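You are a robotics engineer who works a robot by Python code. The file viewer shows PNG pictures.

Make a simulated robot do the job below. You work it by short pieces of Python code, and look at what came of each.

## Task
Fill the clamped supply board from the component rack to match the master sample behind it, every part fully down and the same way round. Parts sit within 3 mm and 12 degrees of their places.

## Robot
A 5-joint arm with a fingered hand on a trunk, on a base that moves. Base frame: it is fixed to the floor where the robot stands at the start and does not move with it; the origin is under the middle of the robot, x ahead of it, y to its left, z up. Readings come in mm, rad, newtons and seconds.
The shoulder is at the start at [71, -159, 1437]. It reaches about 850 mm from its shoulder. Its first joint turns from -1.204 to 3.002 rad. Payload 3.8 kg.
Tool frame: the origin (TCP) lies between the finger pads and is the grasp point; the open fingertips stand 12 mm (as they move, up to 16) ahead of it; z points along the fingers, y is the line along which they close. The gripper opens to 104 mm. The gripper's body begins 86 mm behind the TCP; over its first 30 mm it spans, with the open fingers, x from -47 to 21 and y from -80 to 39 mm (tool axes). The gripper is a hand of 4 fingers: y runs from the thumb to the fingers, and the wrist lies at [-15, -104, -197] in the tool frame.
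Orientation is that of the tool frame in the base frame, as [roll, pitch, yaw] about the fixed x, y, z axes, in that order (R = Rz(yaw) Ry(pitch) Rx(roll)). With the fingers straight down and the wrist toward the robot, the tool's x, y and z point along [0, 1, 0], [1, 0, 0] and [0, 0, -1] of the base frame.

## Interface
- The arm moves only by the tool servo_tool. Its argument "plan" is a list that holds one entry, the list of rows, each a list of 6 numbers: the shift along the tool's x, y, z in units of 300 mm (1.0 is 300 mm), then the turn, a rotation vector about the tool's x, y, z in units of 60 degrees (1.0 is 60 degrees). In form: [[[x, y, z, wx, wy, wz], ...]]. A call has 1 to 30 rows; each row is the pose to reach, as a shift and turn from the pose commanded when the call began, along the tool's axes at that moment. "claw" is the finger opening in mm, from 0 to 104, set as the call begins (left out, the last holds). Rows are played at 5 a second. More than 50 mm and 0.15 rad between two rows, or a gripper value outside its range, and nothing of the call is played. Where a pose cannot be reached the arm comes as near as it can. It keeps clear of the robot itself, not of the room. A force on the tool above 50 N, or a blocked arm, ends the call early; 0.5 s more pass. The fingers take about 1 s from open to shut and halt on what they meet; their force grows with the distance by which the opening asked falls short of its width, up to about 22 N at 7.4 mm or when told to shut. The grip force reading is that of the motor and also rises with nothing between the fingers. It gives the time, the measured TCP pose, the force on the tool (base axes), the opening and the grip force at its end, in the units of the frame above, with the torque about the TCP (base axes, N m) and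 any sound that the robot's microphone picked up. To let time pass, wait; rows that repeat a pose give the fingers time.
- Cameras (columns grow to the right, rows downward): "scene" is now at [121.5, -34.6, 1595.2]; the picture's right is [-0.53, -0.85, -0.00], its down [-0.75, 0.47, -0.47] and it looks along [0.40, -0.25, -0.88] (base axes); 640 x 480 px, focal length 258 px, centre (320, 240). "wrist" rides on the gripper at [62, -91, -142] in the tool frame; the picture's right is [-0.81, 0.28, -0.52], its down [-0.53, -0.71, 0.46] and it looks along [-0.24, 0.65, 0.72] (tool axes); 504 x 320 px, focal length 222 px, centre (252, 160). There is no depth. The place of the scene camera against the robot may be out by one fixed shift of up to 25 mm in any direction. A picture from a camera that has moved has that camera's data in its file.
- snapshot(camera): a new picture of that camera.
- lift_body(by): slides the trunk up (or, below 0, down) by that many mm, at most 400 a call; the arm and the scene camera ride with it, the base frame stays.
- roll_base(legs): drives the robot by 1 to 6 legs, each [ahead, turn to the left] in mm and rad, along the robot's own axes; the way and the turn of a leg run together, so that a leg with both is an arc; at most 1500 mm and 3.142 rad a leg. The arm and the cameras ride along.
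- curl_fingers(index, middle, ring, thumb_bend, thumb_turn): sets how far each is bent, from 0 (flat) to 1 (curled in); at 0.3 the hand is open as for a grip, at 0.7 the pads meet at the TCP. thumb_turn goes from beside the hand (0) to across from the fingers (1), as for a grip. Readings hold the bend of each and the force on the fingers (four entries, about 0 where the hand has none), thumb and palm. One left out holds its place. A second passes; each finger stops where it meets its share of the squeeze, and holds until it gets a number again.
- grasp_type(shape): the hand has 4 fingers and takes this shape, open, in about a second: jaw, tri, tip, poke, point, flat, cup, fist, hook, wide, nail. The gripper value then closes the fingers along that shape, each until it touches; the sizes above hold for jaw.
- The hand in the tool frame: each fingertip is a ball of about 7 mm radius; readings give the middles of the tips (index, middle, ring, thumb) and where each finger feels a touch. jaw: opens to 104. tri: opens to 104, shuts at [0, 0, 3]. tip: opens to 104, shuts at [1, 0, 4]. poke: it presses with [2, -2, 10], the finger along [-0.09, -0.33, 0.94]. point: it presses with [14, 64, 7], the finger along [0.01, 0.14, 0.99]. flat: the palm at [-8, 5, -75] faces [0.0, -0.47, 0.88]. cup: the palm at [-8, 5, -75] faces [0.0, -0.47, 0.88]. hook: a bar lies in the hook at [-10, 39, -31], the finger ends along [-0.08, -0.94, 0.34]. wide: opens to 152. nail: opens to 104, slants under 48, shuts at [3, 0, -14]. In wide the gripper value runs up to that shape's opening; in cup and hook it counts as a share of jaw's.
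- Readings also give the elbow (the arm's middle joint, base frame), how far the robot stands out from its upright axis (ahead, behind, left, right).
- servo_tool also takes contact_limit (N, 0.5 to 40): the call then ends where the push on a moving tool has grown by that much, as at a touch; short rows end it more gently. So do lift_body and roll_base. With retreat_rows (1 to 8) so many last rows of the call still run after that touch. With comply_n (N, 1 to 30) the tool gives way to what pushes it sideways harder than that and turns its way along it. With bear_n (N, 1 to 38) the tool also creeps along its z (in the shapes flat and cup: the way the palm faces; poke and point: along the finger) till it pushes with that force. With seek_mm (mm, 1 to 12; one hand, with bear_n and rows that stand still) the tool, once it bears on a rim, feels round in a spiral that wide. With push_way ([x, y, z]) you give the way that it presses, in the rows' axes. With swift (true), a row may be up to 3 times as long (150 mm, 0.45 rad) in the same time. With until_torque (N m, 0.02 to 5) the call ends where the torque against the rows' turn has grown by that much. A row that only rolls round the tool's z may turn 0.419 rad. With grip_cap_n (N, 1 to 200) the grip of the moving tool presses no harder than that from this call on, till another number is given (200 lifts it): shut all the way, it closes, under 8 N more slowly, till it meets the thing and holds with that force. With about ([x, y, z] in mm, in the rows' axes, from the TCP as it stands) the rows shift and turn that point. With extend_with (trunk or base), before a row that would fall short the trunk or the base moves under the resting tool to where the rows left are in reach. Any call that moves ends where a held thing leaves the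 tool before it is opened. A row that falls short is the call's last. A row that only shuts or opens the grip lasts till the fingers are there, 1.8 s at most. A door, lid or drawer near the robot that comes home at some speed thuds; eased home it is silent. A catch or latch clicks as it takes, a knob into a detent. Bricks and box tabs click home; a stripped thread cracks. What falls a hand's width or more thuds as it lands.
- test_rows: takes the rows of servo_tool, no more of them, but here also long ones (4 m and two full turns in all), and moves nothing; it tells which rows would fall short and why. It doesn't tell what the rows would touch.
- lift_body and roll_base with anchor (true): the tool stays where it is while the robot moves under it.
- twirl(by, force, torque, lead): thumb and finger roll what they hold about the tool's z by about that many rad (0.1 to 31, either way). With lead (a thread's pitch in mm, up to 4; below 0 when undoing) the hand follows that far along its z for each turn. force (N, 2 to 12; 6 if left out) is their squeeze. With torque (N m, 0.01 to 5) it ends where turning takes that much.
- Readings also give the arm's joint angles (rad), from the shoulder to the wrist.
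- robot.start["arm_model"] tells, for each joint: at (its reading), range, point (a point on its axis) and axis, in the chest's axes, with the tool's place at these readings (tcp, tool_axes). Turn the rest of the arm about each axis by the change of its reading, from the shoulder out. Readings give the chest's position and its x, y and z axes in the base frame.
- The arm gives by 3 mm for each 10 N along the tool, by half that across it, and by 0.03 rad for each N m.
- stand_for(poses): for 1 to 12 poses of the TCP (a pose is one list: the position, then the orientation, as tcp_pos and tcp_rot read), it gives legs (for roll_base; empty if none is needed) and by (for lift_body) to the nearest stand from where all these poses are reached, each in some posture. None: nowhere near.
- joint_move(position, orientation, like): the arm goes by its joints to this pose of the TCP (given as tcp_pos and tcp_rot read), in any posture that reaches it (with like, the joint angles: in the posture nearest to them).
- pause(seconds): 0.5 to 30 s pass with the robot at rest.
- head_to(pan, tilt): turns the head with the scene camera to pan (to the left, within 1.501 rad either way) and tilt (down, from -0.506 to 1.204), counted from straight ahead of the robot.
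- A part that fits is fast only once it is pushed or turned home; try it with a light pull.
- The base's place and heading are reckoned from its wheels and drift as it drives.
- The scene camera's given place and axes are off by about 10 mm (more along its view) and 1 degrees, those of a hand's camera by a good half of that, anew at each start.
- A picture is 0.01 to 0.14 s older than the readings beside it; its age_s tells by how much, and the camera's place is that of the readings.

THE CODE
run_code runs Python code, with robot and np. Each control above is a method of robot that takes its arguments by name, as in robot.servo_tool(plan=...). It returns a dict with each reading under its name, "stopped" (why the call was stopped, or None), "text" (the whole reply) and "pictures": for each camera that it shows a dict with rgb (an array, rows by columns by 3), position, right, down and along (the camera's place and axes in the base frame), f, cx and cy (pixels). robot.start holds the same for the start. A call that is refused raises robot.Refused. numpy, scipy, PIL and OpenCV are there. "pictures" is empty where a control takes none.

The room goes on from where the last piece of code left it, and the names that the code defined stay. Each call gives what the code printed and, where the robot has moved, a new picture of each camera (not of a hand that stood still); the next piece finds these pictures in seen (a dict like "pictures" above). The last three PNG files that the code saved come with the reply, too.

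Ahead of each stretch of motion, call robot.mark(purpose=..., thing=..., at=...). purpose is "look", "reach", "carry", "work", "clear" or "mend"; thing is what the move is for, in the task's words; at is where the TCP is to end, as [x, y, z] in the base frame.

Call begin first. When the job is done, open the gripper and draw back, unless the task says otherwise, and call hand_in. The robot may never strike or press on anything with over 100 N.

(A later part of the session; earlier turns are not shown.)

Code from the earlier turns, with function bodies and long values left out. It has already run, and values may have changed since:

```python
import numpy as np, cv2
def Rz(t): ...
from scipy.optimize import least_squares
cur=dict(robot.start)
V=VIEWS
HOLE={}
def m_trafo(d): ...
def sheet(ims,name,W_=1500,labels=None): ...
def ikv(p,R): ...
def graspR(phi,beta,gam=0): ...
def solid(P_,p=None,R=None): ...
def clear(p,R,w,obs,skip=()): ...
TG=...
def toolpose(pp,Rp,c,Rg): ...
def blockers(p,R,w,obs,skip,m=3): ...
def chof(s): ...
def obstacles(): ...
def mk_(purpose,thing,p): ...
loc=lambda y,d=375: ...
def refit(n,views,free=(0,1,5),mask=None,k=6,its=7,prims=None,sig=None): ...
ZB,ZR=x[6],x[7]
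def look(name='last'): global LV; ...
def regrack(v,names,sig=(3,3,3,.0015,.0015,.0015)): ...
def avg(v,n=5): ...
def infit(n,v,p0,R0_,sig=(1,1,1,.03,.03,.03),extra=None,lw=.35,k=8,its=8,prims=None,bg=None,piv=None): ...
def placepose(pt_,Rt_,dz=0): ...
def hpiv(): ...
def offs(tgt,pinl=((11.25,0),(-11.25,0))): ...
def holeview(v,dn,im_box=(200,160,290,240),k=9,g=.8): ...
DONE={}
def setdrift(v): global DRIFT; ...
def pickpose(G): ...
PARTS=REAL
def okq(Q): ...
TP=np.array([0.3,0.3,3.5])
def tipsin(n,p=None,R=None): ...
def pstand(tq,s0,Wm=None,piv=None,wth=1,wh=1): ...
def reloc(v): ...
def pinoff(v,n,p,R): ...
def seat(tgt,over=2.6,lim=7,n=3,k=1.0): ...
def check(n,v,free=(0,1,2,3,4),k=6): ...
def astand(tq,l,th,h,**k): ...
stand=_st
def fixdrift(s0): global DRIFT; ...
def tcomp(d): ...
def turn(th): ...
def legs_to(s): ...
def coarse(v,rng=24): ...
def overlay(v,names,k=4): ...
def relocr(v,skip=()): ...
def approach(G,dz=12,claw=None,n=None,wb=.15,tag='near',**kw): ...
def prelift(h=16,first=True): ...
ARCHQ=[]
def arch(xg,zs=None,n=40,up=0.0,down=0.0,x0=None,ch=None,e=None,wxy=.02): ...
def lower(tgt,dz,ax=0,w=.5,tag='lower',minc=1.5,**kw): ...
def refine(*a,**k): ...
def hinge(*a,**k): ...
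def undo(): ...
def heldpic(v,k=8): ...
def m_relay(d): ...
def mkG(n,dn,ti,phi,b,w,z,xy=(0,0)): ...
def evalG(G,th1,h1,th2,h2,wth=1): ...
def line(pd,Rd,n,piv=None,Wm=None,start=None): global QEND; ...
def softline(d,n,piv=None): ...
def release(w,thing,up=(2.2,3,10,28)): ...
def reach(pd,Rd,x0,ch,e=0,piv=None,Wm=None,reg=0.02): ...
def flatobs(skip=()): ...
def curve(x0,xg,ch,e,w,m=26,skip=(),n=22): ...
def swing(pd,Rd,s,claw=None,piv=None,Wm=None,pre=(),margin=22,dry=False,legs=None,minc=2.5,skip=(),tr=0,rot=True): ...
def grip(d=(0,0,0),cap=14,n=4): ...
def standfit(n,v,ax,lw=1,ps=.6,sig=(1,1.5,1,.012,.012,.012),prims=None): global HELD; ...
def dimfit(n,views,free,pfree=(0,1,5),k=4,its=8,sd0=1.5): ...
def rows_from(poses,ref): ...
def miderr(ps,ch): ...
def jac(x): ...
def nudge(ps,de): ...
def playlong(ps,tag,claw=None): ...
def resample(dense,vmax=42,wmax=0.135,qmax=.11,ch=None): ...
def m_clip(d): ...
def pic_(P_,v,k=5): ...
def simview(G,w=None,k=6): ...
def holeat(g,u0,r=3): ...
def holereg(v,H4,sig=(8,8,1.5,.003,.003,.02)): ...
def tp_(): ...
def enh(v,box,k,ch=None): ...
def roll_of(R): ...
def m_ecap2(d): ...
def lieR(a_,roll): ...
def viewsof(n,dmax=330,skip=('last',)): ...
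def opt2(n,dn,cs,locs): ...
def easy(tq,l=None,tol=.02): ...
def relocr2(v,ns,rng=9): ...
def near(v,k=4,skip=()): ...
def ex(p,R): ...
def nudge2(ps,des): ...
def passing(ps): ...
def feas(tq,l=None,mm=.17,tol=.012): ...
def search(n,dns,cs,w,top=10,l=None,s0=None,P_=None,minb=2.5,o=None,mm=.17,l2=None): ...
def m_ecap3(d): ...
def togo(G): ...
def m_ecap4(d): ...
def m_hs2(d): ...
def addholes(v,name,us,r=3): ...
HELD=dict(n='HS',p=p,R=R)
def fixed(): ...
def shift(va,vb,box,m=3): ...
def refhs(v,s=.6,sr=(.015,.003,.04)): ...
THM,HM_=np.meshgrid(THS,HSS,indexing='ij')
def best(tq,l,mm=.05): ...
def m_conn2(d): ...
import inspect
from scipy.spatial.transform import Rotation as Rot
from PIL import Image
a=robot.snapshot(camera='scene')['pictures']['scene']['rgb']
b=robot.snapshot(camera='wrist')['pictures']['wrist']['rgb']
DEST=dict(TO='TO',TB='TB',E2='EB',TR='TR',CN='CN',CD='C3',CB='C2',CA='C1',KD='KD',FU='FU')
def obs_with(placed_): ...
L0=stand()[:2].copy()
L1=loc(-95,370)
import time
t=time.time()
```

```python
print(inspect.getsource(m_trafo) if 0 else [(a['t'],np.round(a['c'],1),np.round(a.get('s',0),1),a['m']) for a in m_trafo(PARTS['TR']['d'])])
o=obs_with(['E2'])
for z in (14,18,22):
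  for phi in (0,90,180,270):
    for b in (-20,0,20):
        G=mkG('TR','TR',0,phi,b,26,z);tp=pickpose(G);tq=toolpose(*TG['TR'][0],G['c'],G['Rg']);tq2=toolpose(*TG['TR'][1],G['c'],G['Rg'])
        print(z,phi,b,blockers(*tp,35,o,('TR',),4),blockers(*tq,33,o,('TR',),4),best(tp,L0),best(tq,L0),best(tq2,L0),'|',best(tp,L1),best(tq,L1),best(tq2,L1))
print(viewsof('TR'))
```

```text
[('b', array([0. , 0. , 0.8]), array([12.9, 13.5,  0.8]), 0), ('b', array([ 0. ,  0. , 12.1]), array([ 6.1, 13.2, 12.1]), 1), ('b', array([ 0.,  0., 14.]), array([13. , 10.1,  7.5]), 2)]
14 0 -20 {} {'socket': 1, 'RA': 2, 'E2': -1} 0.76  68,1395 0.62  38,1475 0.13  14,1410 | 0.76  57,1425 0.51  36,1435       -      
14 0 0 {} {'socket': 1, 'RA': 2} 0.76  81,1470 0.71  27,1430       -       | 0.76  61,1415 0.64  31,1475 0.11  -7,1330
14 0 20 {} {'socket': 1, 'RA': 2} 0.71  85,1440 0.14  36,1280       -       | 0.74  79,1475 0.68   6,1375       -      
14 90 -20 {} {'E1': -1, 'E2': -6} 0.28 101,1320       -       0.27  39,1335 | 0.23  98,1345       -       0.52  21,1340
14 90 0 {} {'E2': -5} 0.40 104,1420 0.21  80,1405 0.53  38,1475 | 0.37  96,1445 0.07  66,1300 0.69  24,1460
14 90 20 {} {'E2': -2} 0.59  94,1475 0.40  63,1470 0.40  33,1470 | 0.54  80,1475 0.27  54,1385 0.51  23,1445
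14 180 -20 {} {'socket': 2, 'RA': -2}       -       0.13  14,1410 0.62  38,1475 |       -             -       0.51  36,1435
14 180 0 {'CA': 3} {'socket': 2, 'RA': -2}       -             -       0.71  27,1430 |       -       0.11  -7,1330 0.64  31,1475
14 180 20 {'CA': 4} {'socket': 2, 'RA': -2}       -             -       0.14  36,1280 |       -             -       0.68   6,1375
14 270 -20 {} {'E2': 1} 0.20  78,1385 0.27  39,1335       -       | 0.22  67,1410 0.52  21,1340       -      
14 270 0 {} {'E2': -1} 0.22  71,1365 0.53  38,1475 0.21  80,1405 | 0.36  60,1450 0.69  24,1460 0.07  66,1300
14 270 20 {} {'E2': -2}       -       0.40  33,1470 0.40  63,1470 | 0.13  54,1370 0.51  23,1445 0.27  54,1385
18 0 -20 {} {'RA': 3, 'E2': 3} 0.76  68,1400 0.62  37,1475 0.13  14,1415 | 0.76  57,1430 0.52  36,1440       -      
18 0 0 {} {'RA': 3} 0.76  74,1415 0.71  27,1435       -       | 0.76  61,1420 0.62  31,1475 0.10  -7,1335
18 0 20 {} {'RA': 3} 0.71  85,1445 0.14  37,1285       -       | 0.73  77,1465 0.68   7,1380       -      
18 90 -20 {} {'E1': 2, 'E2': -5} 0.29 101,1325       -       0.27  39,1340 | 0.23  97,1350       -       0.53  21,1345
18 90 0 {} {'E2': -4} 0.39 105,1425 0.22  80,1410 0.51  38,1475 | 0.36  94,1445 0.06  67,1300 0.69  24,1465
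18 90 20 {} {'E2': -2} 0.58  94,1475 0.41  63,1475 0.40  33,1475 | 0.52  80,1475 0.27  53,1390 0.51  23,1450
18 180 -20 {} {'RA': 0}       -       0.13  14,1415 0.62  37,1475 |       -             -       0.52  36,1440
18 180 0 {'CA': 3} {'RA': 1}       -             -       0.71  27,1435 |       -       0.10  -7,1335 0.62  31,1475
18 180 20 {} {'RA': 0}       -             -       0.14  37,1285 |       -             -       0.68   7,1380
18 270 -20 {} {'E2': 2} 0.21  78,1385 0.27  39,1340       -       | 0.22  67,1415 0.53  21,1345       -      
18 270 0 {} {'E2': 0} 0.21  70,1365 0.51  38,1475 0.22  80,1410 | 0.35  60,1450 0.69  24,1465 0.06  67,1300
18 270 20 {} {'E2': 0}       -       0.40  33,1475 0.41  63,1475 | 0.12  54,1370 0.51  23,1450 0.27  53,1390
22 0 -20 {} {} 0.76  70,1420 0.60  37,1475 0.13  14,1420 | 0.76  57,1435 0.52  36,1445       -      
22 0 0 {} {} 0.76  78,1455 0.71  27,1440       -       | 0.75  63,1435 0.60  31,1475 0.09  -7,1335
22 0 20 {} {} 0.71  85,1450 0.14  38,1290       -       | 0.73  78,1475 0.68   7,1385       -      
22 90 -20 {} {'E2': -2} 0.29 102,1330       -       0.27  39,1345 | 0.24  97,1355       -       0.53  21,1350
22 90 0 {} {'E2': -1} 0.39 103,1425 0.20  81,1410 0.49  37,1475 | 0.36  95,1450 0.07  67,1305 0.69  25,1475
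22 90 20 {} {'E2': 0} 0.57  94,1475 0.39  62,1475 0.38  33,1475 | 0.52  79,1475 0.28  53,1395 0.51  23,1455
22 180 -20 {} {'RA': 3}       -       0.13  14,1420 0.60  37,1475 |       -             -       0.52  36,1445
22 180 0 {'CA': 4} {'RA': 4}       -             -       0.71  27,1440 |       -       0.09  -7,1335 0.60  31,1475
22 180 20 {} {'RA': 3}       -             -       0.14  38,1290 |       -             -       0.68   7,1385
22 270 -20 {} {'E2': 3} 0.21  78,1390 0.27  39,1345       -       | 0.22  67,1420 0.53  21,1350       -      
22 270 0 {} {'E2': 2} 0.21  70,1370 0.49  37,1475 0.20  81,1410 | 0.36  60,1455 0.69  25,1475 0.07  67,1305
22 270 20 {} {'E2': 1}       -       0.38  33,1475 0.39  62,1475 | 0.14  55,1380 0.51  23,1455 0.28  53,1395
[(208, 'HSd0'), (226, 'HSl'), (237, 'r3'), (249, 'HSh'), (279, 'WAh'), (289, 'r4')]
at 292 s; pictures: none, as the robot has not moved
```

```python
for nm,l in (('L0',L0),('L1',L1)):
    print('==',nm)
    print('TO');search('TO',['TO'],[((0,0,20),phi,b) for phi in(0,180) for b in(-30,-15,0,15,30)],33,2,l=l);search('TO',['TO'],[((0,0,26),phi,b) for phi in(90,270) for b in(-30,-15,0,15,30)],10,2,l=l)
    for n,pl in(('CD',[]),('CB',['CD']),('CA',['CD','CB'])):
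        print(n);search(n,[DEST[n]],[((0,0,38),phi,b) for phi in(0,20,160,180,200,340) for b in(-30,-15,0,15,30)],34,3,l=l,o=obs_with(pl))
    print('KD');search('KD',['KD'],[((0,y,z),phi,b) for y in(0,) for z in(34,) for phi in(0,180) for b in(-30,-15,0,15,30)],6,3,l=l,o=obs_with(['E2','TR']))
    print('FU');search('FU',['FU'],[((0,0,z),phi,b) for z in(4.5,) for phi in(0,180) for b in(-30,-15,0,15,30)],10,3,l=l,o=obs_with(['E2','TR']),minb=-5)
```

```text
== L0
TO
7.4 TO ti0 phi0 b-15 z20 pick 56,1395 [-0.08  0.51  1.52 -0.95  1.32] (9.3, 'CB') place 34,1395 [-0.77  0.99  1.03  0.27  1.66] (7.7, 'WA')
7.5 TO ti0 phi0 b-30 z20 pick 58,1395 [-0.23  0.61  1.5  -0.61  1.63] (11.1, 'CB') place 37,1375 [-0.69  0.93  0.7   0.74  1.79] (8.7, 'WA')
8.7 TO ti0 phi90 b30 z26 pick 72,1380 [-0.62  0.98  1.6  -0.33  0.44] (24.3, 'TR') place 45,1380 [-0.83  0.92  0.65  1.02  0.07] (9.1, 'WB')
9.6 TO ti0 phi270 b0 z26 pick 65,1420 [ 0.54  0.46  0.6  -1.71  2.43] (20.2, 'TR') place 20,1420 [ 0.03  0.61  1.14 -1.42  1.91] (6.4, 'WB')
CD
3.4 C3 ti0 phi20 b15 z38 pick 43,1445 [ 0.04  0.53  1.25 -0.84  0.52] (26.2, 'KD') place 42,1455 [-0.61  0.86  1.17 -0.23  1.01] (17.3, 'RB')
4.3 C3 ti0 phi340 b-15 z38 pick 43,1435 [-0.05  0.58  1.32 -0.86  1.45] (26.1, 'KD') place 39,1435 [-0.64  0.9   1.2  -0.24  1.88] (4.1, 'CC')
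4.9 C3 ti0 phi340 b0 z38 pick 49,1430 [-0.04  0.64  1.31 -1.13  1.38] (26.5, 'master') place 49,1430 [-0.84  0.97  1.3  -0.51  2.02] (13.6, 'CC')
CB
3.6 C2 ti0 phi0 b-15 z38 pick 43,1395 [ 0.3   0.33  1.2  -0.9   0.94] (22.6, 'TO') place 42,1415 [-0.73  0.97  1.26 -0.06  1.75] (7.4, 'CD')
3.8 C2 ti0 phi20 b0 z38 pick 43,1410 [ 0.38  0.3   1.08 -0.88  0.48] (24.6, 'TO') place 44,1410 [-0.8   1.04  1.32 -0.1   1.43] (17.6, 'FB')
6.8 C2 ti0 phi20 b-30 z38 pick 75,1390 [-0.59  1.03  1.17 -0.01  2.1 ] (24.6, 'TO') place 52,1385 [-0.74  0.94  0.69  0.83  1.75] (5.4, 'CD')
CA
6.9 C1 ti0 phi0 b30 z38 pick 44,1360 [ 0.56  0.19  1.03 -1.04 -0.76] (50.0, 'TR') place 45,1350 [-0.51  0.89  1.75 -1.33  1.12] (13.6, 'E1')
7.1 C1 ti0 phi340 b15 z38 pick 49,1400 [ 0.63  0.27  0.76 -0.98 -0.29] (41.4, 'TR') place 48,1450 [-0.4   0.73  1.36 -1.08  1.44] (15.1, 'E1')
8.4 C1 ti0 phi340 b30 z38 pick 69,1395 [ 0.22  0.6   1.13 -1.08 -0.  ] (41.2, 'TR') place 49,1395 [-0.35  0.77  1.48 -1.45  1.27] (15.1, 'E1')
KD
4.8 KD ti0 phi0 b0 z34 pick 43,1420 [-0.19  0.57  1.6  -1.02  1.06] (16.3, 'CD') place 24,1420 [-0.63  0.7   1.75 -0.65  1.06] (14.7, 'TR')
5.2 KD ti0 phi0 b-30 z34 pick 49,1410 [-0.55  0.83  1.52 -0.3   1.82] (18.4, 'CD') place 28,1410 [-0.78  0.84  1.47  0.12  1.6 ] (12.7, 'E2')
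6.2 KD ti0 phi0 b-15 z34 pick 55,1410 [-0.65  0.92  1.63 -0.62  1.85] (17.0, 'CD') place 27,1410 [-0.78  0.85  1.67 -0.28  1.44] (14.9, 'TR')
FU
12.0 FU ti0 phi0 b0 z4 pick 79,1450 [-0.21  0.48  1.45 -1.67  2.28] (23.2, 'CN') place 26,1450 [-0.65  0.75  1.35 -0.24  1.14] (0.5, 'clips')
12.5 FU ti0 phi0 b-15 z4 pick 85,1405 [-0.49  0.6   1.75 -1.65  2.66] (13.1, 'CN') place 25,1405 [-0.78  0.91  1.36  0.04  1.47] (0.6, 'clips')
13.5 FU ti1 phi180 b15 z4 pick 91,1410 [-1.02  1.    1.4   0.4   0.32] (29.1, 'CN') place 9,1410 [-0.35  0.55  1.6  -0.73  0.49] (0.5, 'clips')
== L1
TO
6.4 TO ti0 phi0 b0 z20 pick 44,1370 [-0.14  0.54  1.72 -1.18  1.04] (9.1, 'CB') place 35,1365 [-0.79  1.02  0.66  0.44  1.56] (6.0, 'WA')
10.0 TO ti0 phi0 b-15 z20 pick 57,1400 [-0.57  0.84  1.65 -0.7   1.77] (9.3, 'CB') place 31,1300 [-0.82  1.14  0.58  0.78  1.78] (7.7, 'WA')
9.8 TO ti0 phi270 b0 z26 pick 54,1460 [ 0.28  0.45  0.88 -1.67  2.36] (20.2, 'TR') place 12,1420 [ 0.27  0.67  0.66 -1.06  1.64] (6.4, 'WB')
10.0 TO ti0 phi270 b-15 z26 pick 61,1455 [ 0.01  0.52  1.17 -1.65  2.67] (19.8, 'TR') place 17,1455 [ 0.03  0.7   0.68 -0.74  2.01] (6.2, 'WB')
CD
3.9 C3 ti0 phi0 b15 z38 pick 43,1470 [-0.14  0.69  1.14 -0.8   0.94] (25.9, 'KD') place 43,1450 [-0.6   0.88  0.74 -0.05  1.31] (16.2, 'RB')
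4.9 C3 ti0 phi20 b30 z38 pick 44,1385 [-0.36  0.87  1.54 -0.96  0.76] (23.4, 'KD') place 26,1385 [-0.54  0.99  1.25 -0.33  0.72] (17.3, 'RB')
5.4 C3 ti0 phi0 b30 z38 pick 44,1365 [-0.2   0.82  1.52 -1.3   0.87] (24.9, 'KD') place 35,1385 [-0.7   1.04  1.27 -0.62  1.21] (16.2, 'RB')
CB
3.9 C2 ti0 phi0 b0 z38 pick 43,1430 [ 0.08  0.5   1.3  -0.97  0.92] (22.7, 'TO') place 43,1430 [-0.75  0.95  0.91  0.09  1.6 ] (17.5, 'CD')
4.5 C2 ti0 phi340 b-15 z38 pick 43,1395 [-0.01  0.55  1.47 -1.05  1.42] (24.2, 'TO') place 42,1450 [-0.59  0.86  0.71  0.19  1.87] (4.1, 'CD')
4.6 C2 ti0 phi20 b15 z38 pick 44,1395 [ 0.06  0.53  1.44 -1.06  0.53] (24.0, 'TO') place 43,1460 [-0.6   0.86  0.79  0.13  1.02] (17.7, 'FB')
CA
7.2 C1 ti0 phi340 b30 z38 pick 52,1400 [ 0.1   0.51  1.37 -1.06 -0.19] (41.2, 'TR') place 51,1475 [-0.46  0.76  0.95 -0.86  1.36] (15.1, 'E1')
8.2 C1 ti0 phi340 b15 z38 pick 32,1460 [ 0.55  0.16  0.73 -0.81 -0.52] (41.4, 'TR') place 32,1460 [-0.26  0.72  1.14 -0.79  1.13] (15.1, 'E1')
10.3 C1 ti0 phi0 b30 z38 pick 86,1415 [-1.03  1.17  1.37 -0.35  1.06] (50.0, 'TR') place 43,1380 [-0.81  1.05  1.51 -0.9   1.39] (13.6, 'E1')
KD
3.7 KD ti0 phi0 b-30 z34 pick 43,1430 [-0.64  0.89  1.25  0.09  1.82] (18.4, 'CD') place 34,1430 [-0.7   0.8   0.68  0.8   1.63] (12.7, 'E2')
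4.0 KD ti0 phi0 b-15 z34 pick 43,1405 [-0.75  1.03  1.54 -0.34  1.83] (17.0, 'CD') place 22,1405 [-0.83  1.01  1.31  0.15  1.53] (14.9, 'TR')
5.2 KD ti0 phi0 b15 z34 pick 43,1420 [-0.45  0.8   1.61 -1.02  1.17] (16.1, 'CD') place 15,1420 [-0.56  0.79  1.59 -0.61  0.84] (14.5, 'TR')
FU
11.0 FU ti0 phi0 b0 z4 pick 68,1420 [-0.51  0.55  1.78 -1.65  2.27] (23.2, 'CN') place 27,1420 [-0.75  0.91  0.94  0.23  1.33] (0.5, 'clips')
11.4 FU ti0 phi0 b15 z4 pick 67,1475 [-0.26  0.45  1.4  -1.65  1.99] (32.6, 'CN') place 23,1475 [-0.47  0.74  0.86 -0.04  0.87] (0.5, 'clips')
13.6 FU ti1 phi180 b30 z4 pick 73,1415 [-1.02  0.87  1.44  0.48 -0.19] (25.0, 'CN') place 0,1360 [-0.26  0.69  1.53 -0.73  0.28] (0.4, 'clips')
at 292 s; pictures: none, as the robot has not moved
```

```python
o=obs_with(['CD','CB','CA','TO','TB'])
for b in(-52,-55):
    G=mkG('E2','EB',0,90,b,16.4,24,(1.2,0));tq=toolpose(*TG['EB'][0],G['c'],G['Rg']);print(b,blockers(*tq,23,o,('E2',),15),best(tq,L1),best(pickpose(G),L1))
G=mkG('TB','TB',0,0,44.5,30,13,(0,3.9));tq=toolpose(*TG['TB'][0],G['c'],G['Rg']);print('TB',blockers(*tq,37,o,('TB',),15),best(tq,L1),best(pickpose(G),L0))
o=obs_with(['CD','CB','CA'])
for phi,b,w,z in((0,-15,33,20),(0,0,33,20),(0,15,33,20),(90,30,10,26),(90,15,10,26),(270,0,10,26)):
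    G=mkG('TO','TO',0,phi,b,w,z);tq=toolpose(*TG['TO'][0],G['c'],G['Rg']);print('TO',phi,b,blockers(*tq,w+7,o,('TO',),15),best(tq,L0),best(pickpose(G),L0))
print('CD');search('CD',['C3'],[((0,0,38),phi,b) for phi in(0,10,20,30,40) for b in(0,7,15,22,30)],34,8,l=L0)
```

```text
-52 {'pcb': 14, 'socket': 7, 'FB': 3} 0.20  30,1365 0.11  56,1285
-55 {'pcb': 12, 'socket': 5, 'FB': 2, 'RA': 14} 0.19  32,1360 0.14  54,1300
TB {'pcb': 6, 'TO': 3, 'WA': 15, 'FY': 12} 0.56  -6,1215 0.18 100,1275
TO 0 -15 {'pcb': 12, 'HS': 10, 'WA': 8} 0.50  39,1420 0.76  63,1405
TO 0 0 {'pcb': 12, 'CC': 9, 'HS': 11, 'WA': 6} 0.59  39,1460 0.76  66,1395
TO 0 15 {'pcb': 13, 'CC': 2, 'HS': 13, 'WA': 4} 0.72  25,1475 0.74  80,1465
TO 90 30 {'FY': 9, 'WB': 9} 0.37  43,1375 0.68  76,1475
TO 90 15 {'FY': 10, 'WB': 10} 0.18  47,1335 0.52  90,1475
TO 270 0 {'FY': 13, 'WB': 6} 0.68  22,1445 0.29  65,1420
CD
3.4 C3 ti0 phi20 b15 z38 pick 43,1445 [ 0.04  0.53  1.25 -0.84  0.52] (26.2, 'KD') place 42,1455 [-0.61  0.86  1.17 -0.23  1.01] (17.3, 'RB')
3.4 C3 ti0 phi0 b7 z38 pick 43,1410 [ 0.04  0.57  1.37 -1.08  0.89] (26.2, 'KD') place 43,1410 [-0.81  1.03  1.38 -0.46  1.62] (16.2, 'RB')
3.7 C3 ti0 phi10 b7 z38 pick 44,1475 [ 0.06  0.53  1.1  -0.75  0.74] (26.3, 'KD') place 45,1470 [-0.6   0.84  1.04 -0.15  1.25] (16.4, 'RB')
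4.2 C3 ti0 phi30 b22 z38 pick 43,1400 [-0.02  0.59  1.45 -0.94  0.37] (26.3, 'KD') place 35,1400 [-0.65  0.97  1.44 -0.37  0.82] (18.7, 'RB')
4.7 C3 ti0 phi10 b15 z38 pick 44,1385 [ 0.01  0.61  1.47 -1.15  0.71] (25.5, 'KD') place 39,1395 [-0.74  1.04  1.48 -0.54  1.31] (16.4, 'RB')
4.9 C3 ti0 phi40 b30 z38 pick 44,1365 [-0.11  0.65  1.6  -0.97  0.24] (26.3, 'KD') place 29,1365 [-0.6   0.99  1.58 -0.42  0.53] (16.0, 'CC')
5.2 C3 ti0 phi0 b15 z38 pick 44,1335 [ 0.06  0.64  1.58 -1.4   0.82] (25.9, 'KD') place 44,1400 [-0.82  1.05  1.47 -0.65  1.56] (16.2, 'RB')
5.4 C3 ti0 phi0 b0 z38 pick 42,1475 [ 0.09  0.5   1.09 -0.76  0.9 ] (26.2, 'KD') place 43,1435 [-0.72  0.94  1.21 -0.24  1.57] (16.1, 'RB')
at 292 s; pictures: none, as the robot has not moved
```

```python
ims=[enh(V[k]['rgb']) if 0 else V[k]['rgb'] for k in('CCh','CCd','CCg','CCp0','CCp','CCc')]
sheet(ims,'a.png')
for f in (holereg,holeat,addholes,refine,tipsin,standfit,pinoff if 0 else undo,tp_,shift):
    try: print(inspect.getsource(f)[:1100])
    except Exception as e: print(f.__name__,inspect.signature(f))
```

```text
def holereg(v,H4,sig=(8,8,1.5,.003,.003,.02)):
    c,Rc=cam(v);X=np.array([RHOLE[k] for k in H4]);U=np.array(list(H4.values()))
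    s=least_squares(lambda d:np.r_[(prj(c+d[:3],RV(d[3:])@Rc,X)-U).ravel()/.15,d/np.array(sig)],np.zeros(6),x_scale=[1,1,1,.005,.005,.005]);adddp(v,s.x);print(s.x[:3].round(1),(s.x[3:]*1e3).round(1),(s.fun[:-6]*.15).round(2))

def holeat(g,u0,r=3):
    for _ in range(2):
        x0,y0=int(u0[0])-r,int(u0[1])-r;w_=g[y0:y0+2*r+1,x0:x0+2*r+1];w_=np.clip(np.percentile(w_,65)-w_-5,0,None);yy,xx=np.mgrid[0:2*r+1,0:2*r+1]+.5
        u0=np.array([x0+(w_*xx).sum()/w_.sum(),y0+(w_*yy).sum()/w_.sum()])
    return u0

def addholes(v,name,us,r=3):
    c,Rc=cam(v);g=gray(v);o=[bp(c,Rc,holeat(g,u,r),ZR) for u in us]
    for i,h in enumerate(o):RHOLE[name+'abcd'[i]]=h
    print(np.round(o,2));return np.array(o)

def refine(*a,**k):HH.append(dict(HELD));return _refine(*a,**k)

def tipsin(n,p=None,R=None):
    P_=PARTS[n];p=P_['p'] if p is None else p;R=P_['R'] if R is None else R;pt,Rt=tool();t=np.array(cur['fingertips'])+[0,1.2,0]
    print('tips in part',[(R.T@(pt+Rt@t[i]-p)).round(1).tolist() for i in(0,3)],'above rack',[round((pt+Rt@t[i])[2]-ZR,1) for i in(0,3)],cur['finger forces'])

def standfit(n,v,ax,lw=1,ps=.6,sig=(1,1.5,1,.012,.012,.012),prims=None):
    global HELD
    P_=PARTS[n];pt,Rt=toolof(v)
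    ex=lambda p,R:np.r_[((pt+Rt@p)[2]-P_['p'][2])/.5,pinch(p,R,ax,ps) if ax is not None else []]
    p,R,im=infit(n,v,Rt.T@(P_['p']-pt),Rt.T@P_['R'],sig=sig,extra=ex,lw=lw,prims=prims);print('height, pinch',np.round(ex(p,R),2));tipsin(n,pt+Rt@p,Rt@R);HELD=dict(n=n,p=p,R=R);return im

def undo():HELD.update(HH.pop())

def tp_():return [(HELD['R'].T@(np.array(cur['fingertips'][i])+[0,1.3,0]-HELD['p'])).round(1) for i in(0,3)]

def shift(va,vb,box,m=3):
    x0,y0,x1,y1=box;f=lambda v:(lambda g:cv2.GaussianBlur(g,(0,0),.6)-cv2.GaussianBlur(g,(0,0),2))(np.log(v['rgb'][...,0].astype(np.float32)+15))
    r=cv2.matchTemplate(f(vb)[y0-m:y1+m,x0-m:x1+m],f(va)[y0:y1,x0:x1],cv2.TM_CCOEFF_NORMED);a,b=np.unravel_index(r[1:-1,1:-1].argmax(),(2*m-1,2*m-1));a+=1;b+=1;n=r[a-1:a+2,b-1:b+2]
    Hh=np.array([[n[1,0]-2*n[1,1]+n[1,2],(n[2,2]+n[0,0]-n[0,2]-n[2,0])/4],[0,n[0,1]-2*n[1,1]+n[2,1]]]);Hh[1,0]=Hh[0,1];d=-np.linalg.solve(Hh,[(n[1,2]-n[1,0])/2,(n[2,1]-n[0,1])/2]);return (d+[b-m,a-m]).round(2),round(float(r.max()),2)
at 292 s; pictures: a.png
```

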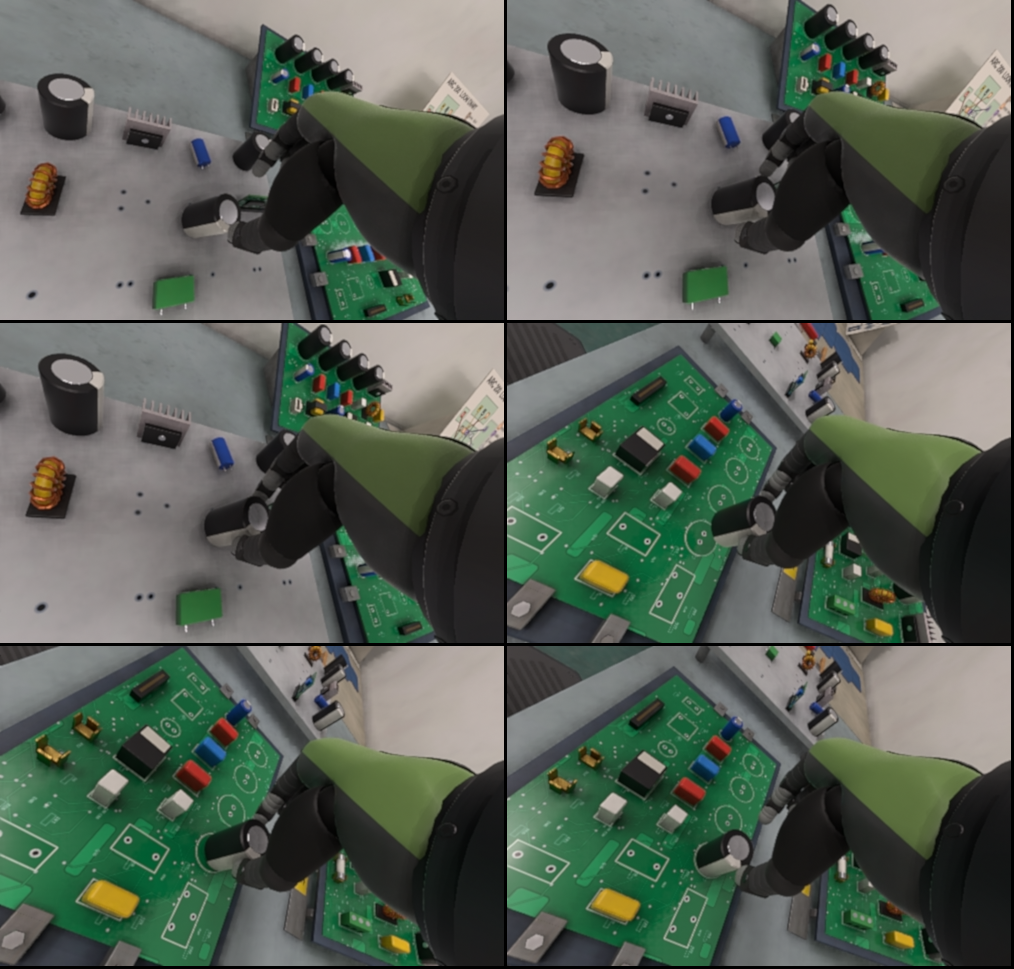

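```python
def errs(n,dn,ti,c,phi,b,s1,s2=None):
    Rg=graspR(phi,b);P_=PARTS[n];out=[]
    for (p,R),s in ((toolpose(P_['p'],P_['R'],c,Rg),s1),(toolpose(TG[dn][ti][0]+[0,0,3],TG[dn][ti][1],c,Rg),s1 if s2 is None else s2)):
        cc,Rc=chof(s);Q,E=ikv(Rc.T@(p-cc),Rc.T@R);out.append((Q[0],float(np.nan_to_num(E[0],nan=1))))
    return out
def family(n,dn,hs,x0=(20,15),c=(0,0,38),w=34,o=None,th=None,ti=0):
    o=o or obstacles();c=np.array(c,float)
    for h in hs:
        s=stand();s[3]=h
        if th is not None:s[2]=np.radians(th)
        r=least_squares(lambda x:[a[1]*100 for a in errs(n,dn,ti,c,*x,s)],x0,diff_step=1e-3);e=errs(n,dn,ti,c,*r.x,s);Rg=graspR(*r.x);P_=PARTS[n]
        print(h,r.x.round(1),round(r.cost,3),e[0][0],e[1][0],clear(*toolpose(P_['p'],P_['R'],c,Rg),w+10,o,(n,)),clear(*toolpose(*TG[dn][ti],c,Rg),w+8,o,(n,)))
print('CD');family('CD','C3',range(1380,1481,15))
print('CB');family('CB','C2',range(1380,1481,15),o=obs_with(['CD']))
print('CA');family('CA','C1',range(1330,1481,20),x0=(0,25),o=obs_with(['CD','CB']))
```

```text
CD
1380 [-3.5  8.5] 0.0 [ 0.04  0.6   1.46 -1.23  0.93] [-0.96  1.18  1.52 -0.58  1.86] (26.3, 'KD', 15) (16.1, 'RB', 12)
1395 [-2.3  7.7] 0.0 [ 0.04  0.59  1.42 -1.16  0.92] [-0.89  1.1   1.45 -0.52  1.74] (26.2, 'KD', 15) (16.0, 'RB', 12)
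1410 [-0.7  7.1] 0.0 [ 0.04  0.58  1.37 -1.09  0.91] [-0.82  1.03  1.39 -0.46  1.64] (26.1, 'KD', 15) (15.9, 'RB', 12)
1425 [2.  7.1] 0.0 [ 0.04  0.57  1.32 -1.01  0.86] [-0.76  0.98  1.31 -0.4   1.52] (26.0, 'KD', 15) (15.8, 'RB', 12)
1440 [6.4 8.2] 0.0 [ 0.04  0.55  1.26 -0.93  0.79] [-0.69  0.92  1.24 -0.32  1.38] (25.9, 'KD', 15) (16.0, 'RB', 12)
1455 [12.3 10.2] 0.0 [ 0.05  0.53  1.2  -0.84  0.67] [-0.63  0.87  1.15 -0.24  1.21] (26.0, 'KD', 15) (16.3, 'RB', 12)
1470 [19.4 12.9] 0.0 [ 0.06  0.52  1.13 -0.74  0.54] [-0.57  0.82  1.06 -0.15  1.02] (26.3, 'KD', 15) (16.9, 'RB', 12)
CB
1380 [19.   1.1] 36.277 [ 0.36  0.32  1.21 -1.01  0.5 ] [-0.96  1.19  1.46 -0.2   1.61] (24.0, 'TO', 12) (17.3, 'FB', 12)
1395 [20.6  1.2] 4.382 [ 0.37  0.32  1.15 -0.95  0.47] [-0.87  1.11  1.4  -0.15  1.48] (24.4, 'TO', 12) (17.3, 'FB', 12)
1410 [32.6  8.6] 0.0 [ 0.38  0.3   1.08 -0.87  0.22] [-0.79  1.03  1.35 -0.11  1.14] (28.1, 'TO', 12) (18.8, 'FB', 12)
1425 [44.7 16. ] 0.0 [ 0.37  0.28  1.03 -0.77 -0.02] [-0.73  0.96  1.29 -0.05  0.82] (18.8, 'CA', 5) (13.5, 'CD', 12)
1440 [52.7 21.2] 0.0 [ 0.36  0.27  0.98 -0.66 -0.19] [-0.67  0.89  1.22  0.03  0.58] (12.6, 'CA', 5) (9.7, 'CD', 12)
1455 [59.6 26. ] 0.0 [ 0.36  0.26  0.91 -0.54 -0.33] [-0.61  0.83  1.13  0.13  0.36] (8.3, 'CA', 5) (6.8, 'CD', 12)
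1470 [66.3 31.3] 0.0 [ 0.36  0.24  0.83 -0.4  -0.47] [-0.55  0.77  1.01  0.25  0.15] (5.8, 'CA', 5) (4.3, 'CD', 12)
CA
1330 [ 0.1 31.2] 0.0 [ 0.55  0.18  1.14 -1.13 -0.78] [-0.49  0.91  1.81 -1.4   1.08] (24.6, 'rack', 0) (13.2, 'E1', 13)
1350 [-2.2 28. ] 0.0 [ 0.58  0.18  1.03 -1.08 -0.72] [-0.47  0.87  1.75 -1.34  1.11] (24.6, 'rack', 0) (13.3, 'E1', 13)
1370 [-4.8 24.8] 0.0 [ 0.62  0.18  0.91 -1.03 -0.66] [-0.45  0.84  1.68 -1.27  1.15] (24.7, 'rack', 0) (13.5, 'E1', 13)
1390 [-7.8 21.3] 0.0 [ 0.67  0.18  0.76 -0.95 -0.59] [-0.43  0.8   1.61 -1.21  1.2 ] (24.7, 'rack', 0) (13.7, 'E1', 13)
1410 [-11.3  17.6] 0.0 [ 0.74  0.18  0.56 -0.85 -0.52] [-0.41  0.77  1.54 -1.14  1.26] (24.8, 'rack', 0) (13.9, 'E1', 12)
1430 [-8.3 18.1] 12.517 [ 0.88  0.18  0.19 -0.62 -0.59] [-0.38  0.72  1.47 -1.06  1.18] (24.8, 'rack', 0) (13.8, 'E1', 13)
1450 [-3.3  8.7] 5000.0 [ 0.88  0.24  0.19 -0.7  -0.58] [-0.46  0.75  1.39 -0.76  1.26] (24.9, 'rack', 0) (14.2, 'E1', 13)
1470 [-12.1   0.2] 5000.0 [ 0.85  0.26  0.19 -0.71 -0.38] [-0.43  0.72  1.29 -0.65  1.44] (25.1, 'rack', 0) (13.9, 'E1', 12)
at 292 s; pictures: none, as the robot has not moved
```

```python
G=mkG('CD','C3',0,-2.3,7.7,34.2,38);tp=pickpose(G);s=stand()
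swing(tp[0]+[0,0,42],tp[1],s,claw=50,rot=False,dry=True)
print(np.array(ARCHQ)[::6]);print(viewsof('CD'))
```

```text
swing raise 0 q [ 0.02  0.64  1.56 -1.29  0.95] sweep {'CD': (25.9, 0), 'KD': (45.9, 0), 'master': (58.9, 0)} path {'HS': (24.1, 0), 'CD': (24.7, 56), 'CC': (25.2, 1)} rows 18
[[-0.76  1.    0.64  0.57  1.83]
 [-0.76  1.12  0.79  0.44  1.71]
 [-0.72  1.16  0.94  0.29  1.65]
 [-0.66  1.15  1.08  0.12  1.59]
 [-0.58  1.12  1.21 -0.06  1.53]
 [-0.49  1.06  1.32 -0.26  1.44]
 [-0.4   1.    1.41 -0.48  1.34]
 [-0.3   0.93  1.48 -0.7   1.21]
 [-0.2   0.86  1.53 -0.91  1.09]
 [-0.08  0.75  1.55 -1.13  0.98]]
[(257, 'HSd'), (257, 'HSg'), (264, 'RLg'), (265, 'RLd'), (271, 'FBd'), (272, 'FBd2'), (272, 'r2'), (273, 'FBg'), (276, 'HSd0'), (284, 'CCg'), (292, 'FBh'), (292, 'HSl'), (304, 'HSh'), (305, 'RLl'), (312, 'CCh'), (319, 'RLh')]
at 292 s; pictures: none, as the robot has not moved
```

```python
mk_('reach','big capacitor',tp[0])
swing(tp[0]+[0,0,42],tp[1],s,claw=50,rot=False)
v=V['CDh']=avg(LV,5);relocr2(v,near(v));print(near(v))
p,R,ims=refit('CD',[v],free=(0,1,5),k=6)
sheet([overlay(v,near(v),3)]+ims,'a.png')
```

```text
swing raise 0 q [ 0.02  0.64  1.56 -1.29  0.95] sweep {'CD': (25.9, 0), 'KD': (45.9, 0), 'master': (58.9, 0)} path {'HS': (24.1, 0), 'CD': (24.7, 56), 'CC': (25.2, 1)} rows 18
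nudge ['15/4', '0/4', '0/5', '-5/4']
[swing] t 296.8 rows 18 stop None tcp [ 632.6 -289.4  913.1] err [-1.   3.2  3.7] [-0.1  0.1  0.2] F [0.0, 0.4, -0.3] w 48.9 g 0.1 h 1396.2 {"joints allow a turn about the tool's z of": [0.0, 0.0]}
coarse 4.0 [0. 0.] 0.0
drift [1.7 4.1] 0.65 stand (-25,-244,43.5,1396)
reg [ 1.25 -1.12 -0.08] [0.72 3.56 1.53] rms 5.6 {'h9c': [0.1, 0.3], 'hAa': [-0.0, -0.2], 'hAb': [0.2, -0.1], 'hAc': [0.3, -0.1]}
drift [2.7 2.2] 0.74 stand (-24,-246,43.5,1396)
['KD', 'E2', 'CD']
CD refit [ 0.09 -0.01  2.27] sd [0.04 0.04 0.38] rms 4.8
Traceback (most recent call last):
  File "code246", line 5, in <module>
    sheet([overlay(v,near(v),3)]+ims,'a.png')
    ~~~~~^^^^^^^^^^^^^^^^^^^^^^^^^^^^^^^^^^^^
ValueError: setting an array element with a sequence. The requested array has an inhomogeneous shape after 1 dimensions. The detected shape was (3,) + inhomogeneous part.
at 297 s; pictures: scene, wrist
```

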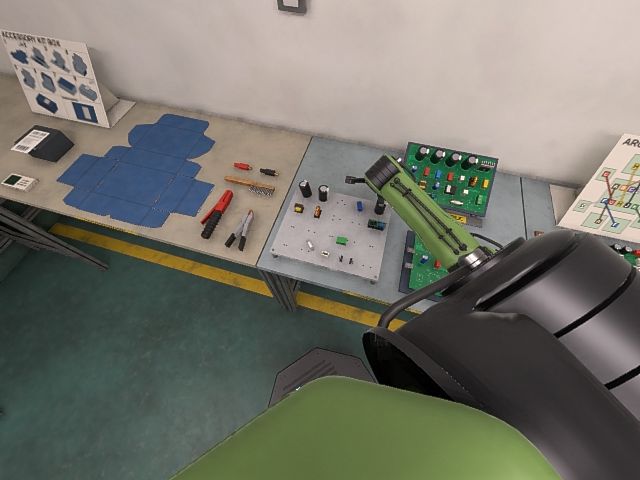

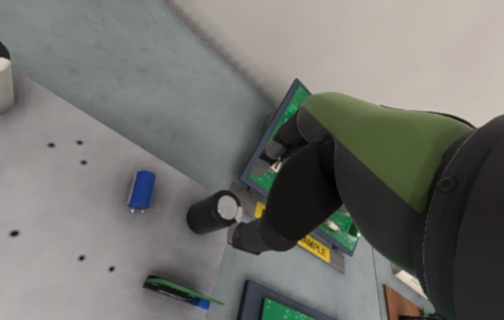

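```python
sheet(overlay(v,near(v),6)+ims,'a.png');print(PARTS['CD']['p'],p,Rot.from_matrix(R).as_euler('xyz',degrees=True))
```

```text
[ 633.89 -293.13  825.94] [ 633.98 -293.14  825.94] [-0.18  0.13 -3.79]
at 297 s; pictures: a.png
```

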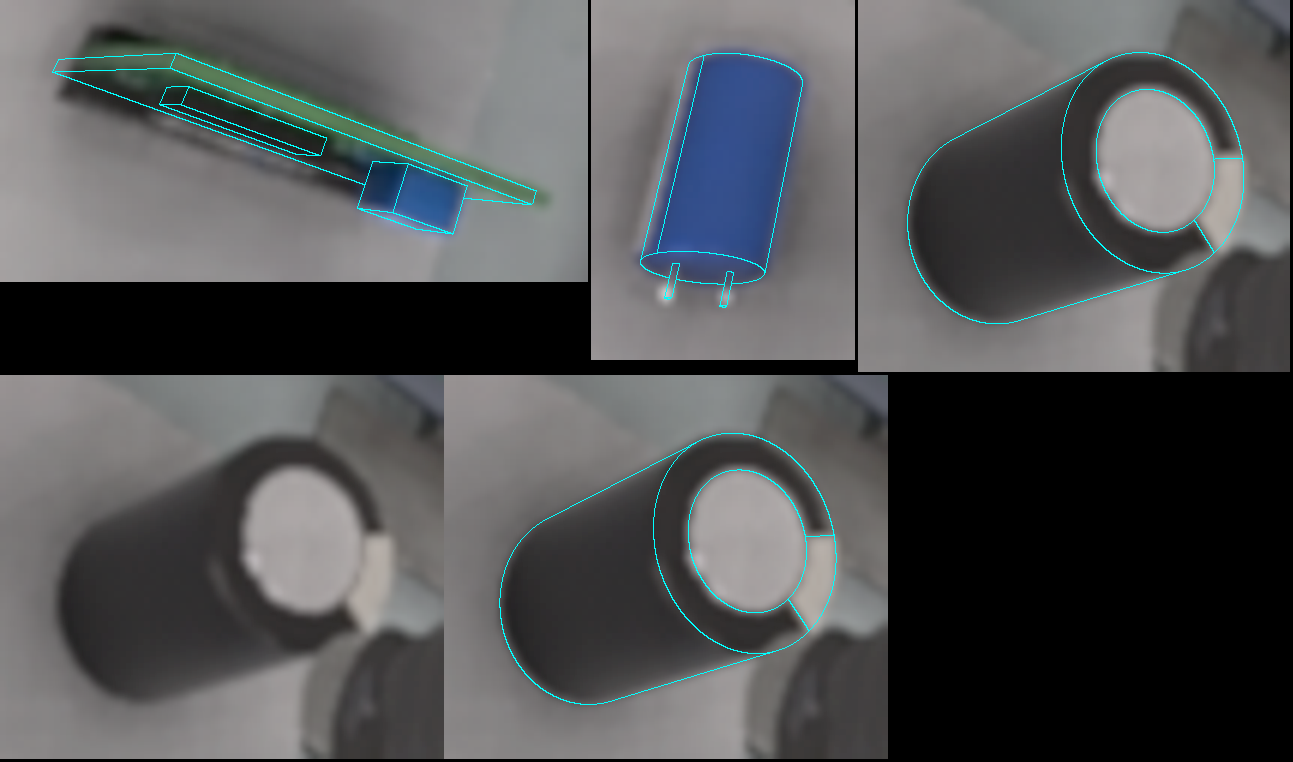

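```python
PARTS['CD'].update(p=np.r_[p[:2],ZR],R=Rz(np.radians(-4.6)))
approach(G,dz=0,claw=45,n=5,wb=.5)
v=V['CDd']=avg(LV,5);regrack(v,near(v),sig=(2,2,1,.002,.002,.004));setdrift(v)
p,R,ims=refit('CD',[v],free=(0,1,5),k=6);print(togo(G));tipsin('CD')
sheet(overlay(v,near(v),6)+ims,'a.png')
```

```text
left over [-0.  -0.1  0. ] {'CD': (4.7, 4), 'KD': (25.9, 4), 'rack': (30.5, 4)}
[near] t 298.2 rows 5 stop None tcp [ 632.5 -296.7  865.9] err [-1.2 -3.7 -1.7] [ 0.1 -0.4 -0.3] F [0.4, 0.0, 0.0] w 45.2 g 0.0 h 1396.2 {"joints allow a turn about the tool's z of": [0.0, 0.0]}
reg [1.95 1.58 0.13] [-2.67  3.93 -0.86] rms 5.4 {'hAa': [0.0, -0.0], 'hAb': [0.1, 0.0], 'hAc': [0.3, 0.0]}
drift [5.2 4.7] 0.65 stand (-21,-243,43.5,1396)
CD refit [0.03 0.06 4.53] sd [0.06 0.07 2.62] rms 4.0
[-0.46  2.34  1.73]
tips in part [[30.6, -4.3, 36.2], [-29.1, -1.4, 36.4]] above rack [np.float64(36.2), np.float64(36.4)] [0.0, 0.0, 0.0, 0.1, 0.1, 0.0]
at 298 s; pictures: scene, wrist, a.png
```

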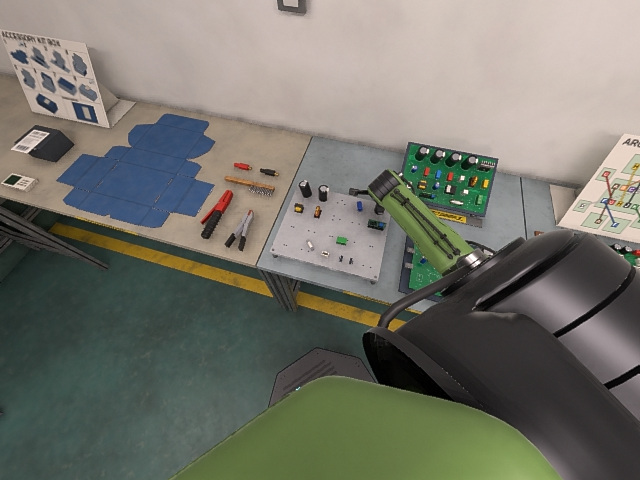

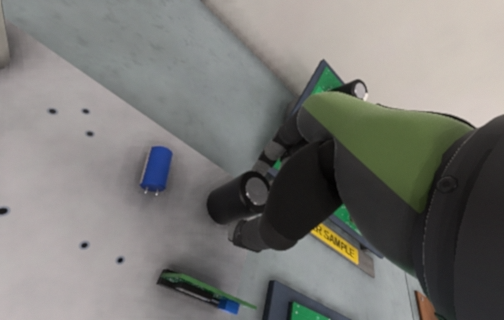

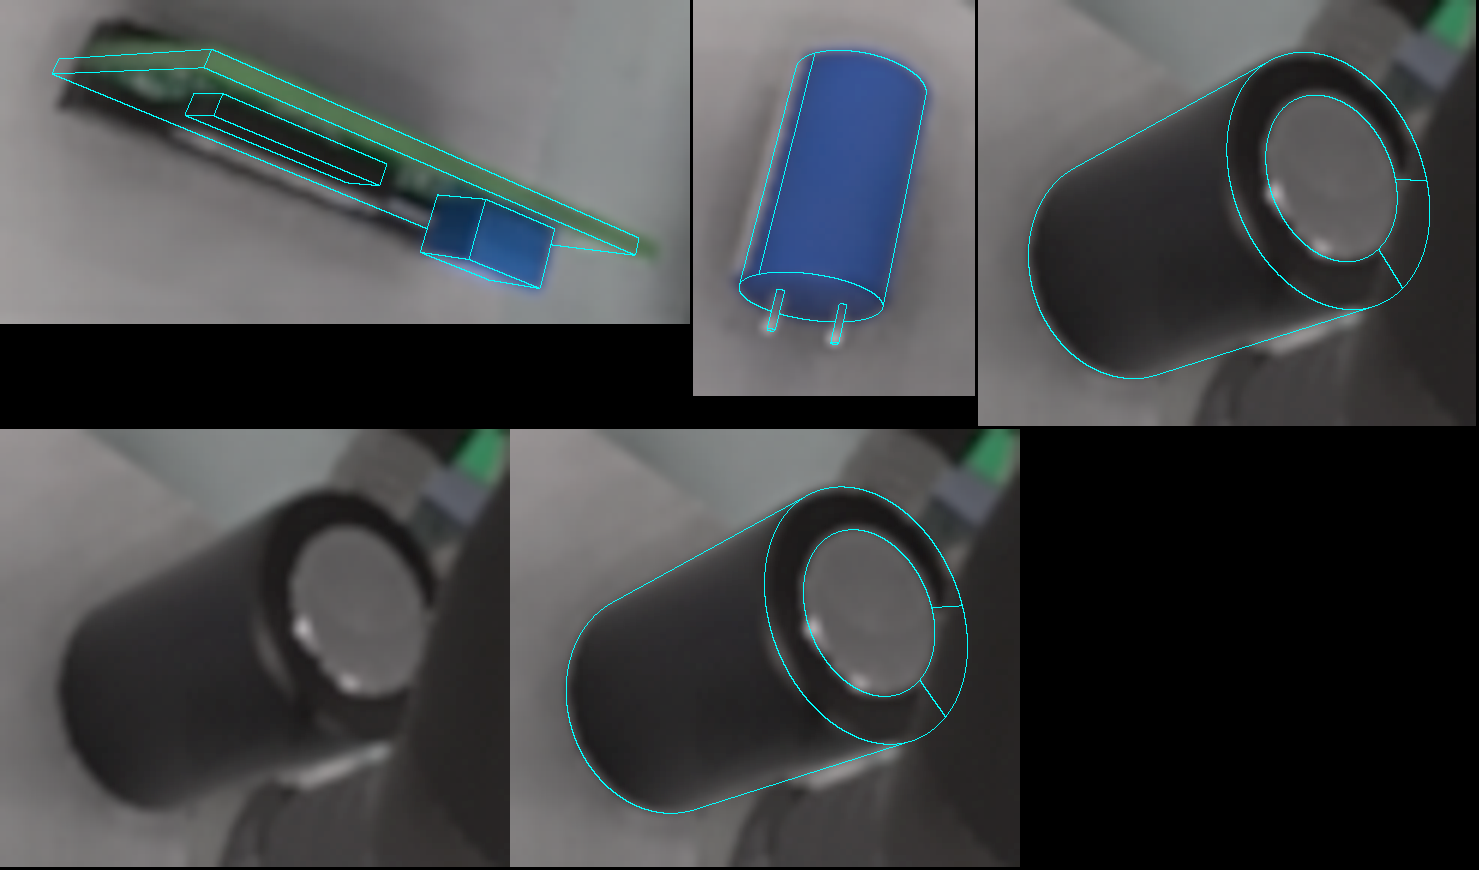

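```python
d=togo(G);d[2]=.8;d[1]+=.3
grip(d=d,n=6)
v=V['CDg']=avg(LV,5);regrack(v,['KD','E2'],sig=(1,1,.7,.002,.002,.003));setdrift(v)
im=standfit('CD',v,None)
print(tp_());sheet([im],'a.png')
```

```text
[close] t 299.9 rows 6 stop None tcp [ 634.3 -292.6  865.9] err [ 0.9  0.3 -0.8] [ 0.2 -0.  -0. ] F [0.1, 0.2, 0.6] w 31.1 g 13.9 h 1396.2 {'mean force': [0.0, 0.07, 0.01], 'touch': [[1.8, 17.4, 5.1], None, None, [0.0, -16.9, 2.9]], "joints allow a turn about the tool's z of": [0.0, 0.0]}
[11.8, 0.1, 0.0, 0.0, 11.8, 0.0] [[1.2, 21.3, 3.9], [-0.5, -23.0, 2.5]]
reg [ 0.05 -0.12 -0.34] [-3.29  4.27  0.13] rms 6.3 {'h9c': [-0.2, 0.1], 'hAa': [0.0, -0.1], 'hAb': [0.2, 0.0], 'hAc': [0.3, 0.0]}
drift [4.8 3.9] 0.66 stand (-22,-244,43.5,1396)
CD infit [0.36 0.21 0.09 0.11 0.08 0.14] sd [0.11 0.19 0.28 0.21 0.17 0.64] rms 3.7
height, pinch [-0.28]
tips in part [[22.1, -0.6, 35.5], [-22.2, -0.2, 37.1]] above rack [np.float64(35.4), np.float64(37.0)] [11.8, 0.1, 0.0, 0.0, 11.8, 0.0]
[array([22.2, -0.6, 35.5]), array([-22.1,  -0.2,  37.1])]
at 300 s; pictures: scene, wrist, a.png
```

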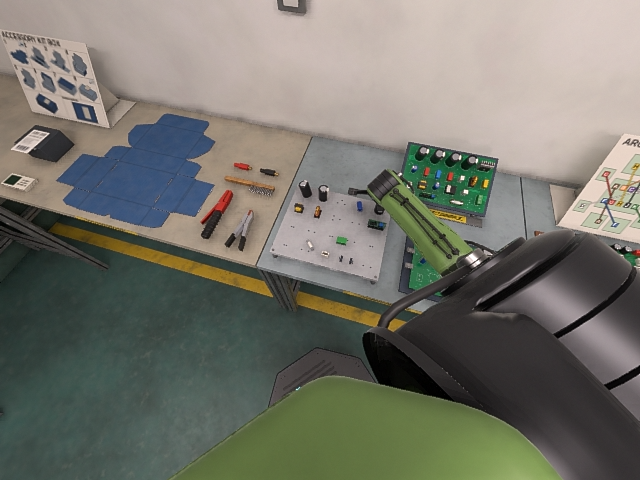

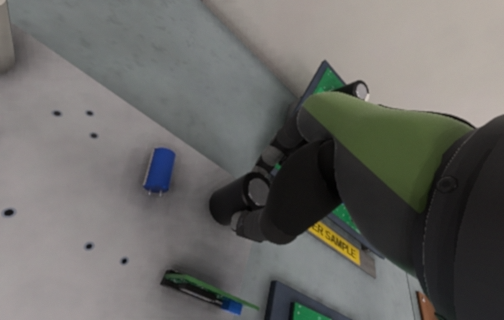

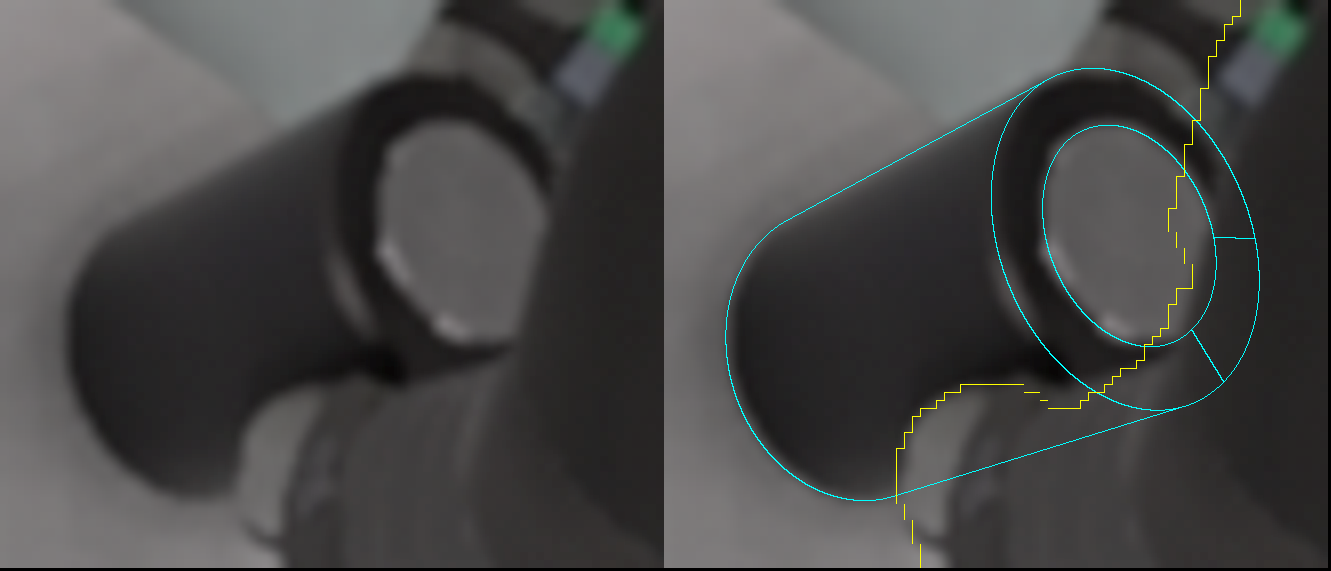

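```python
tgt=TG['C3'][0];tq=placepose(*tgt,3)
s=pstand(tq,(np.degrees(stand()[2]),stand()[3]),piv=hpiv(),wth=300,wh=300)
th=placepose(*tgt,24)
swing(th[0],th[1],stand(),piv=hpiv(),pre=prelift(18),rot=False,dry=True);print(np.array(ARCHQ)[::8]);print(HOLE['C3'])
```

```text
stand (-22,-244,43.5,1396) [-0.87  1.09  1.45 -0.53  1.73] [-0.   0.1 -0. ]
swing raise 0 q [-1.    1.22  1.52 -0.56  1.9 ] sweep {'CC': (18.8, 0), 'pcb': (19.1, 0), 'RB': (26.5, 0)} path {'pcb': (18.9, 57), 'CC': (18.9, 57), 'rack': (19.8, 0)} rows 12
[[ 0.03  0.61  1.48 -1.21  0.91]
 [-0.11  0.71  1.59 -1.17  1.03]
 [-0.25  0.79  1.61 -1.08  1.17]
 [-0.38  0.87  1.59 -0.97  1.31]
 [-0.51  0.96  1.56 -0.86  1.44]
 [-0.64  1.06  1.55 -0.77  1.58]
 [-0.78  1.15  1.55 -0.69  1.71]
 [-0.93  1.21  1.54 -0.6   1.84]]
[[ 532.45 -561.05]
 [ 531.56 -571.01]]
at 300 s; pictures: none, as the robot has not moved
```

```python
mk_('carry','big capacitor',placepose(*tgt,0)[0])
th=placepose(*tgt,17)
swing(th[0],th[1],stand(),piv=hpiv(),pre=prelift(18),rot=False)
v=V['CDp0']=avg(LV,5);reloc(v);offs(tgt,((0,5),(0,-5)))
p,R,im=infit('CD',v,HELD['p'],HELD['R'],sig=(.5,.5,.5,.02,.02,.02),lw=1)
sheet([im,holeview(v,'C3',(180,150,290,250),7)],'a.png');print(cur['finger forces'])
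```

```text
swing raise 0 q [-0.95  1.17  1.5  -0.55  1.83] sweep {'pcb': (12.1, 0), 'CC': (18.7, 0), 'table': (22.2, 0)} path {'pcb': (12.0, 57), 'CC': (18.9, 57), 'rack': (20.0, 0)} rows 12
nudge ['5/4', '10/6', '5/4']
[swing] t 302.9 rows 12 stop None tcp [ 533.  -565.6  853.1] err [ 0.9  0.6 -3.4] [ 0.2 -0.5  0.1] F [0.0, -0.4, -1.3] w 30.8 g 14.6 h 1396.2 {'touch': [[1.4, 17.0, 3.5], None, None, [-0.5, -16.5, 3.2]], "joints allow a turn about the tool's z of": [0.0, 0.0]}
regpcb [-1.8  -0.32  0.42] [0.6 0.4 2.2] n 483 res 0.08
drift [2.4 2.7] 0.72 stand (-24,-245,43.5,1396)
leads vs holes (part axes) [[-0.65, 0.61, 8.88], [-0.68, 0.61, 8.89]] tilt/yaw [-0.   0.6 -0.1]
CD infit [ 0.04 -0.2   0.05 -0.07  0.16 -0.11] sd [0.13 0.19 0.28 0.3  0.26 1.03] rms 4.7
[11.7, 0.0, 0.0, 0.1, 11.9, 0.0]
at 303 s; pictures: scene, wrist, a.png
```

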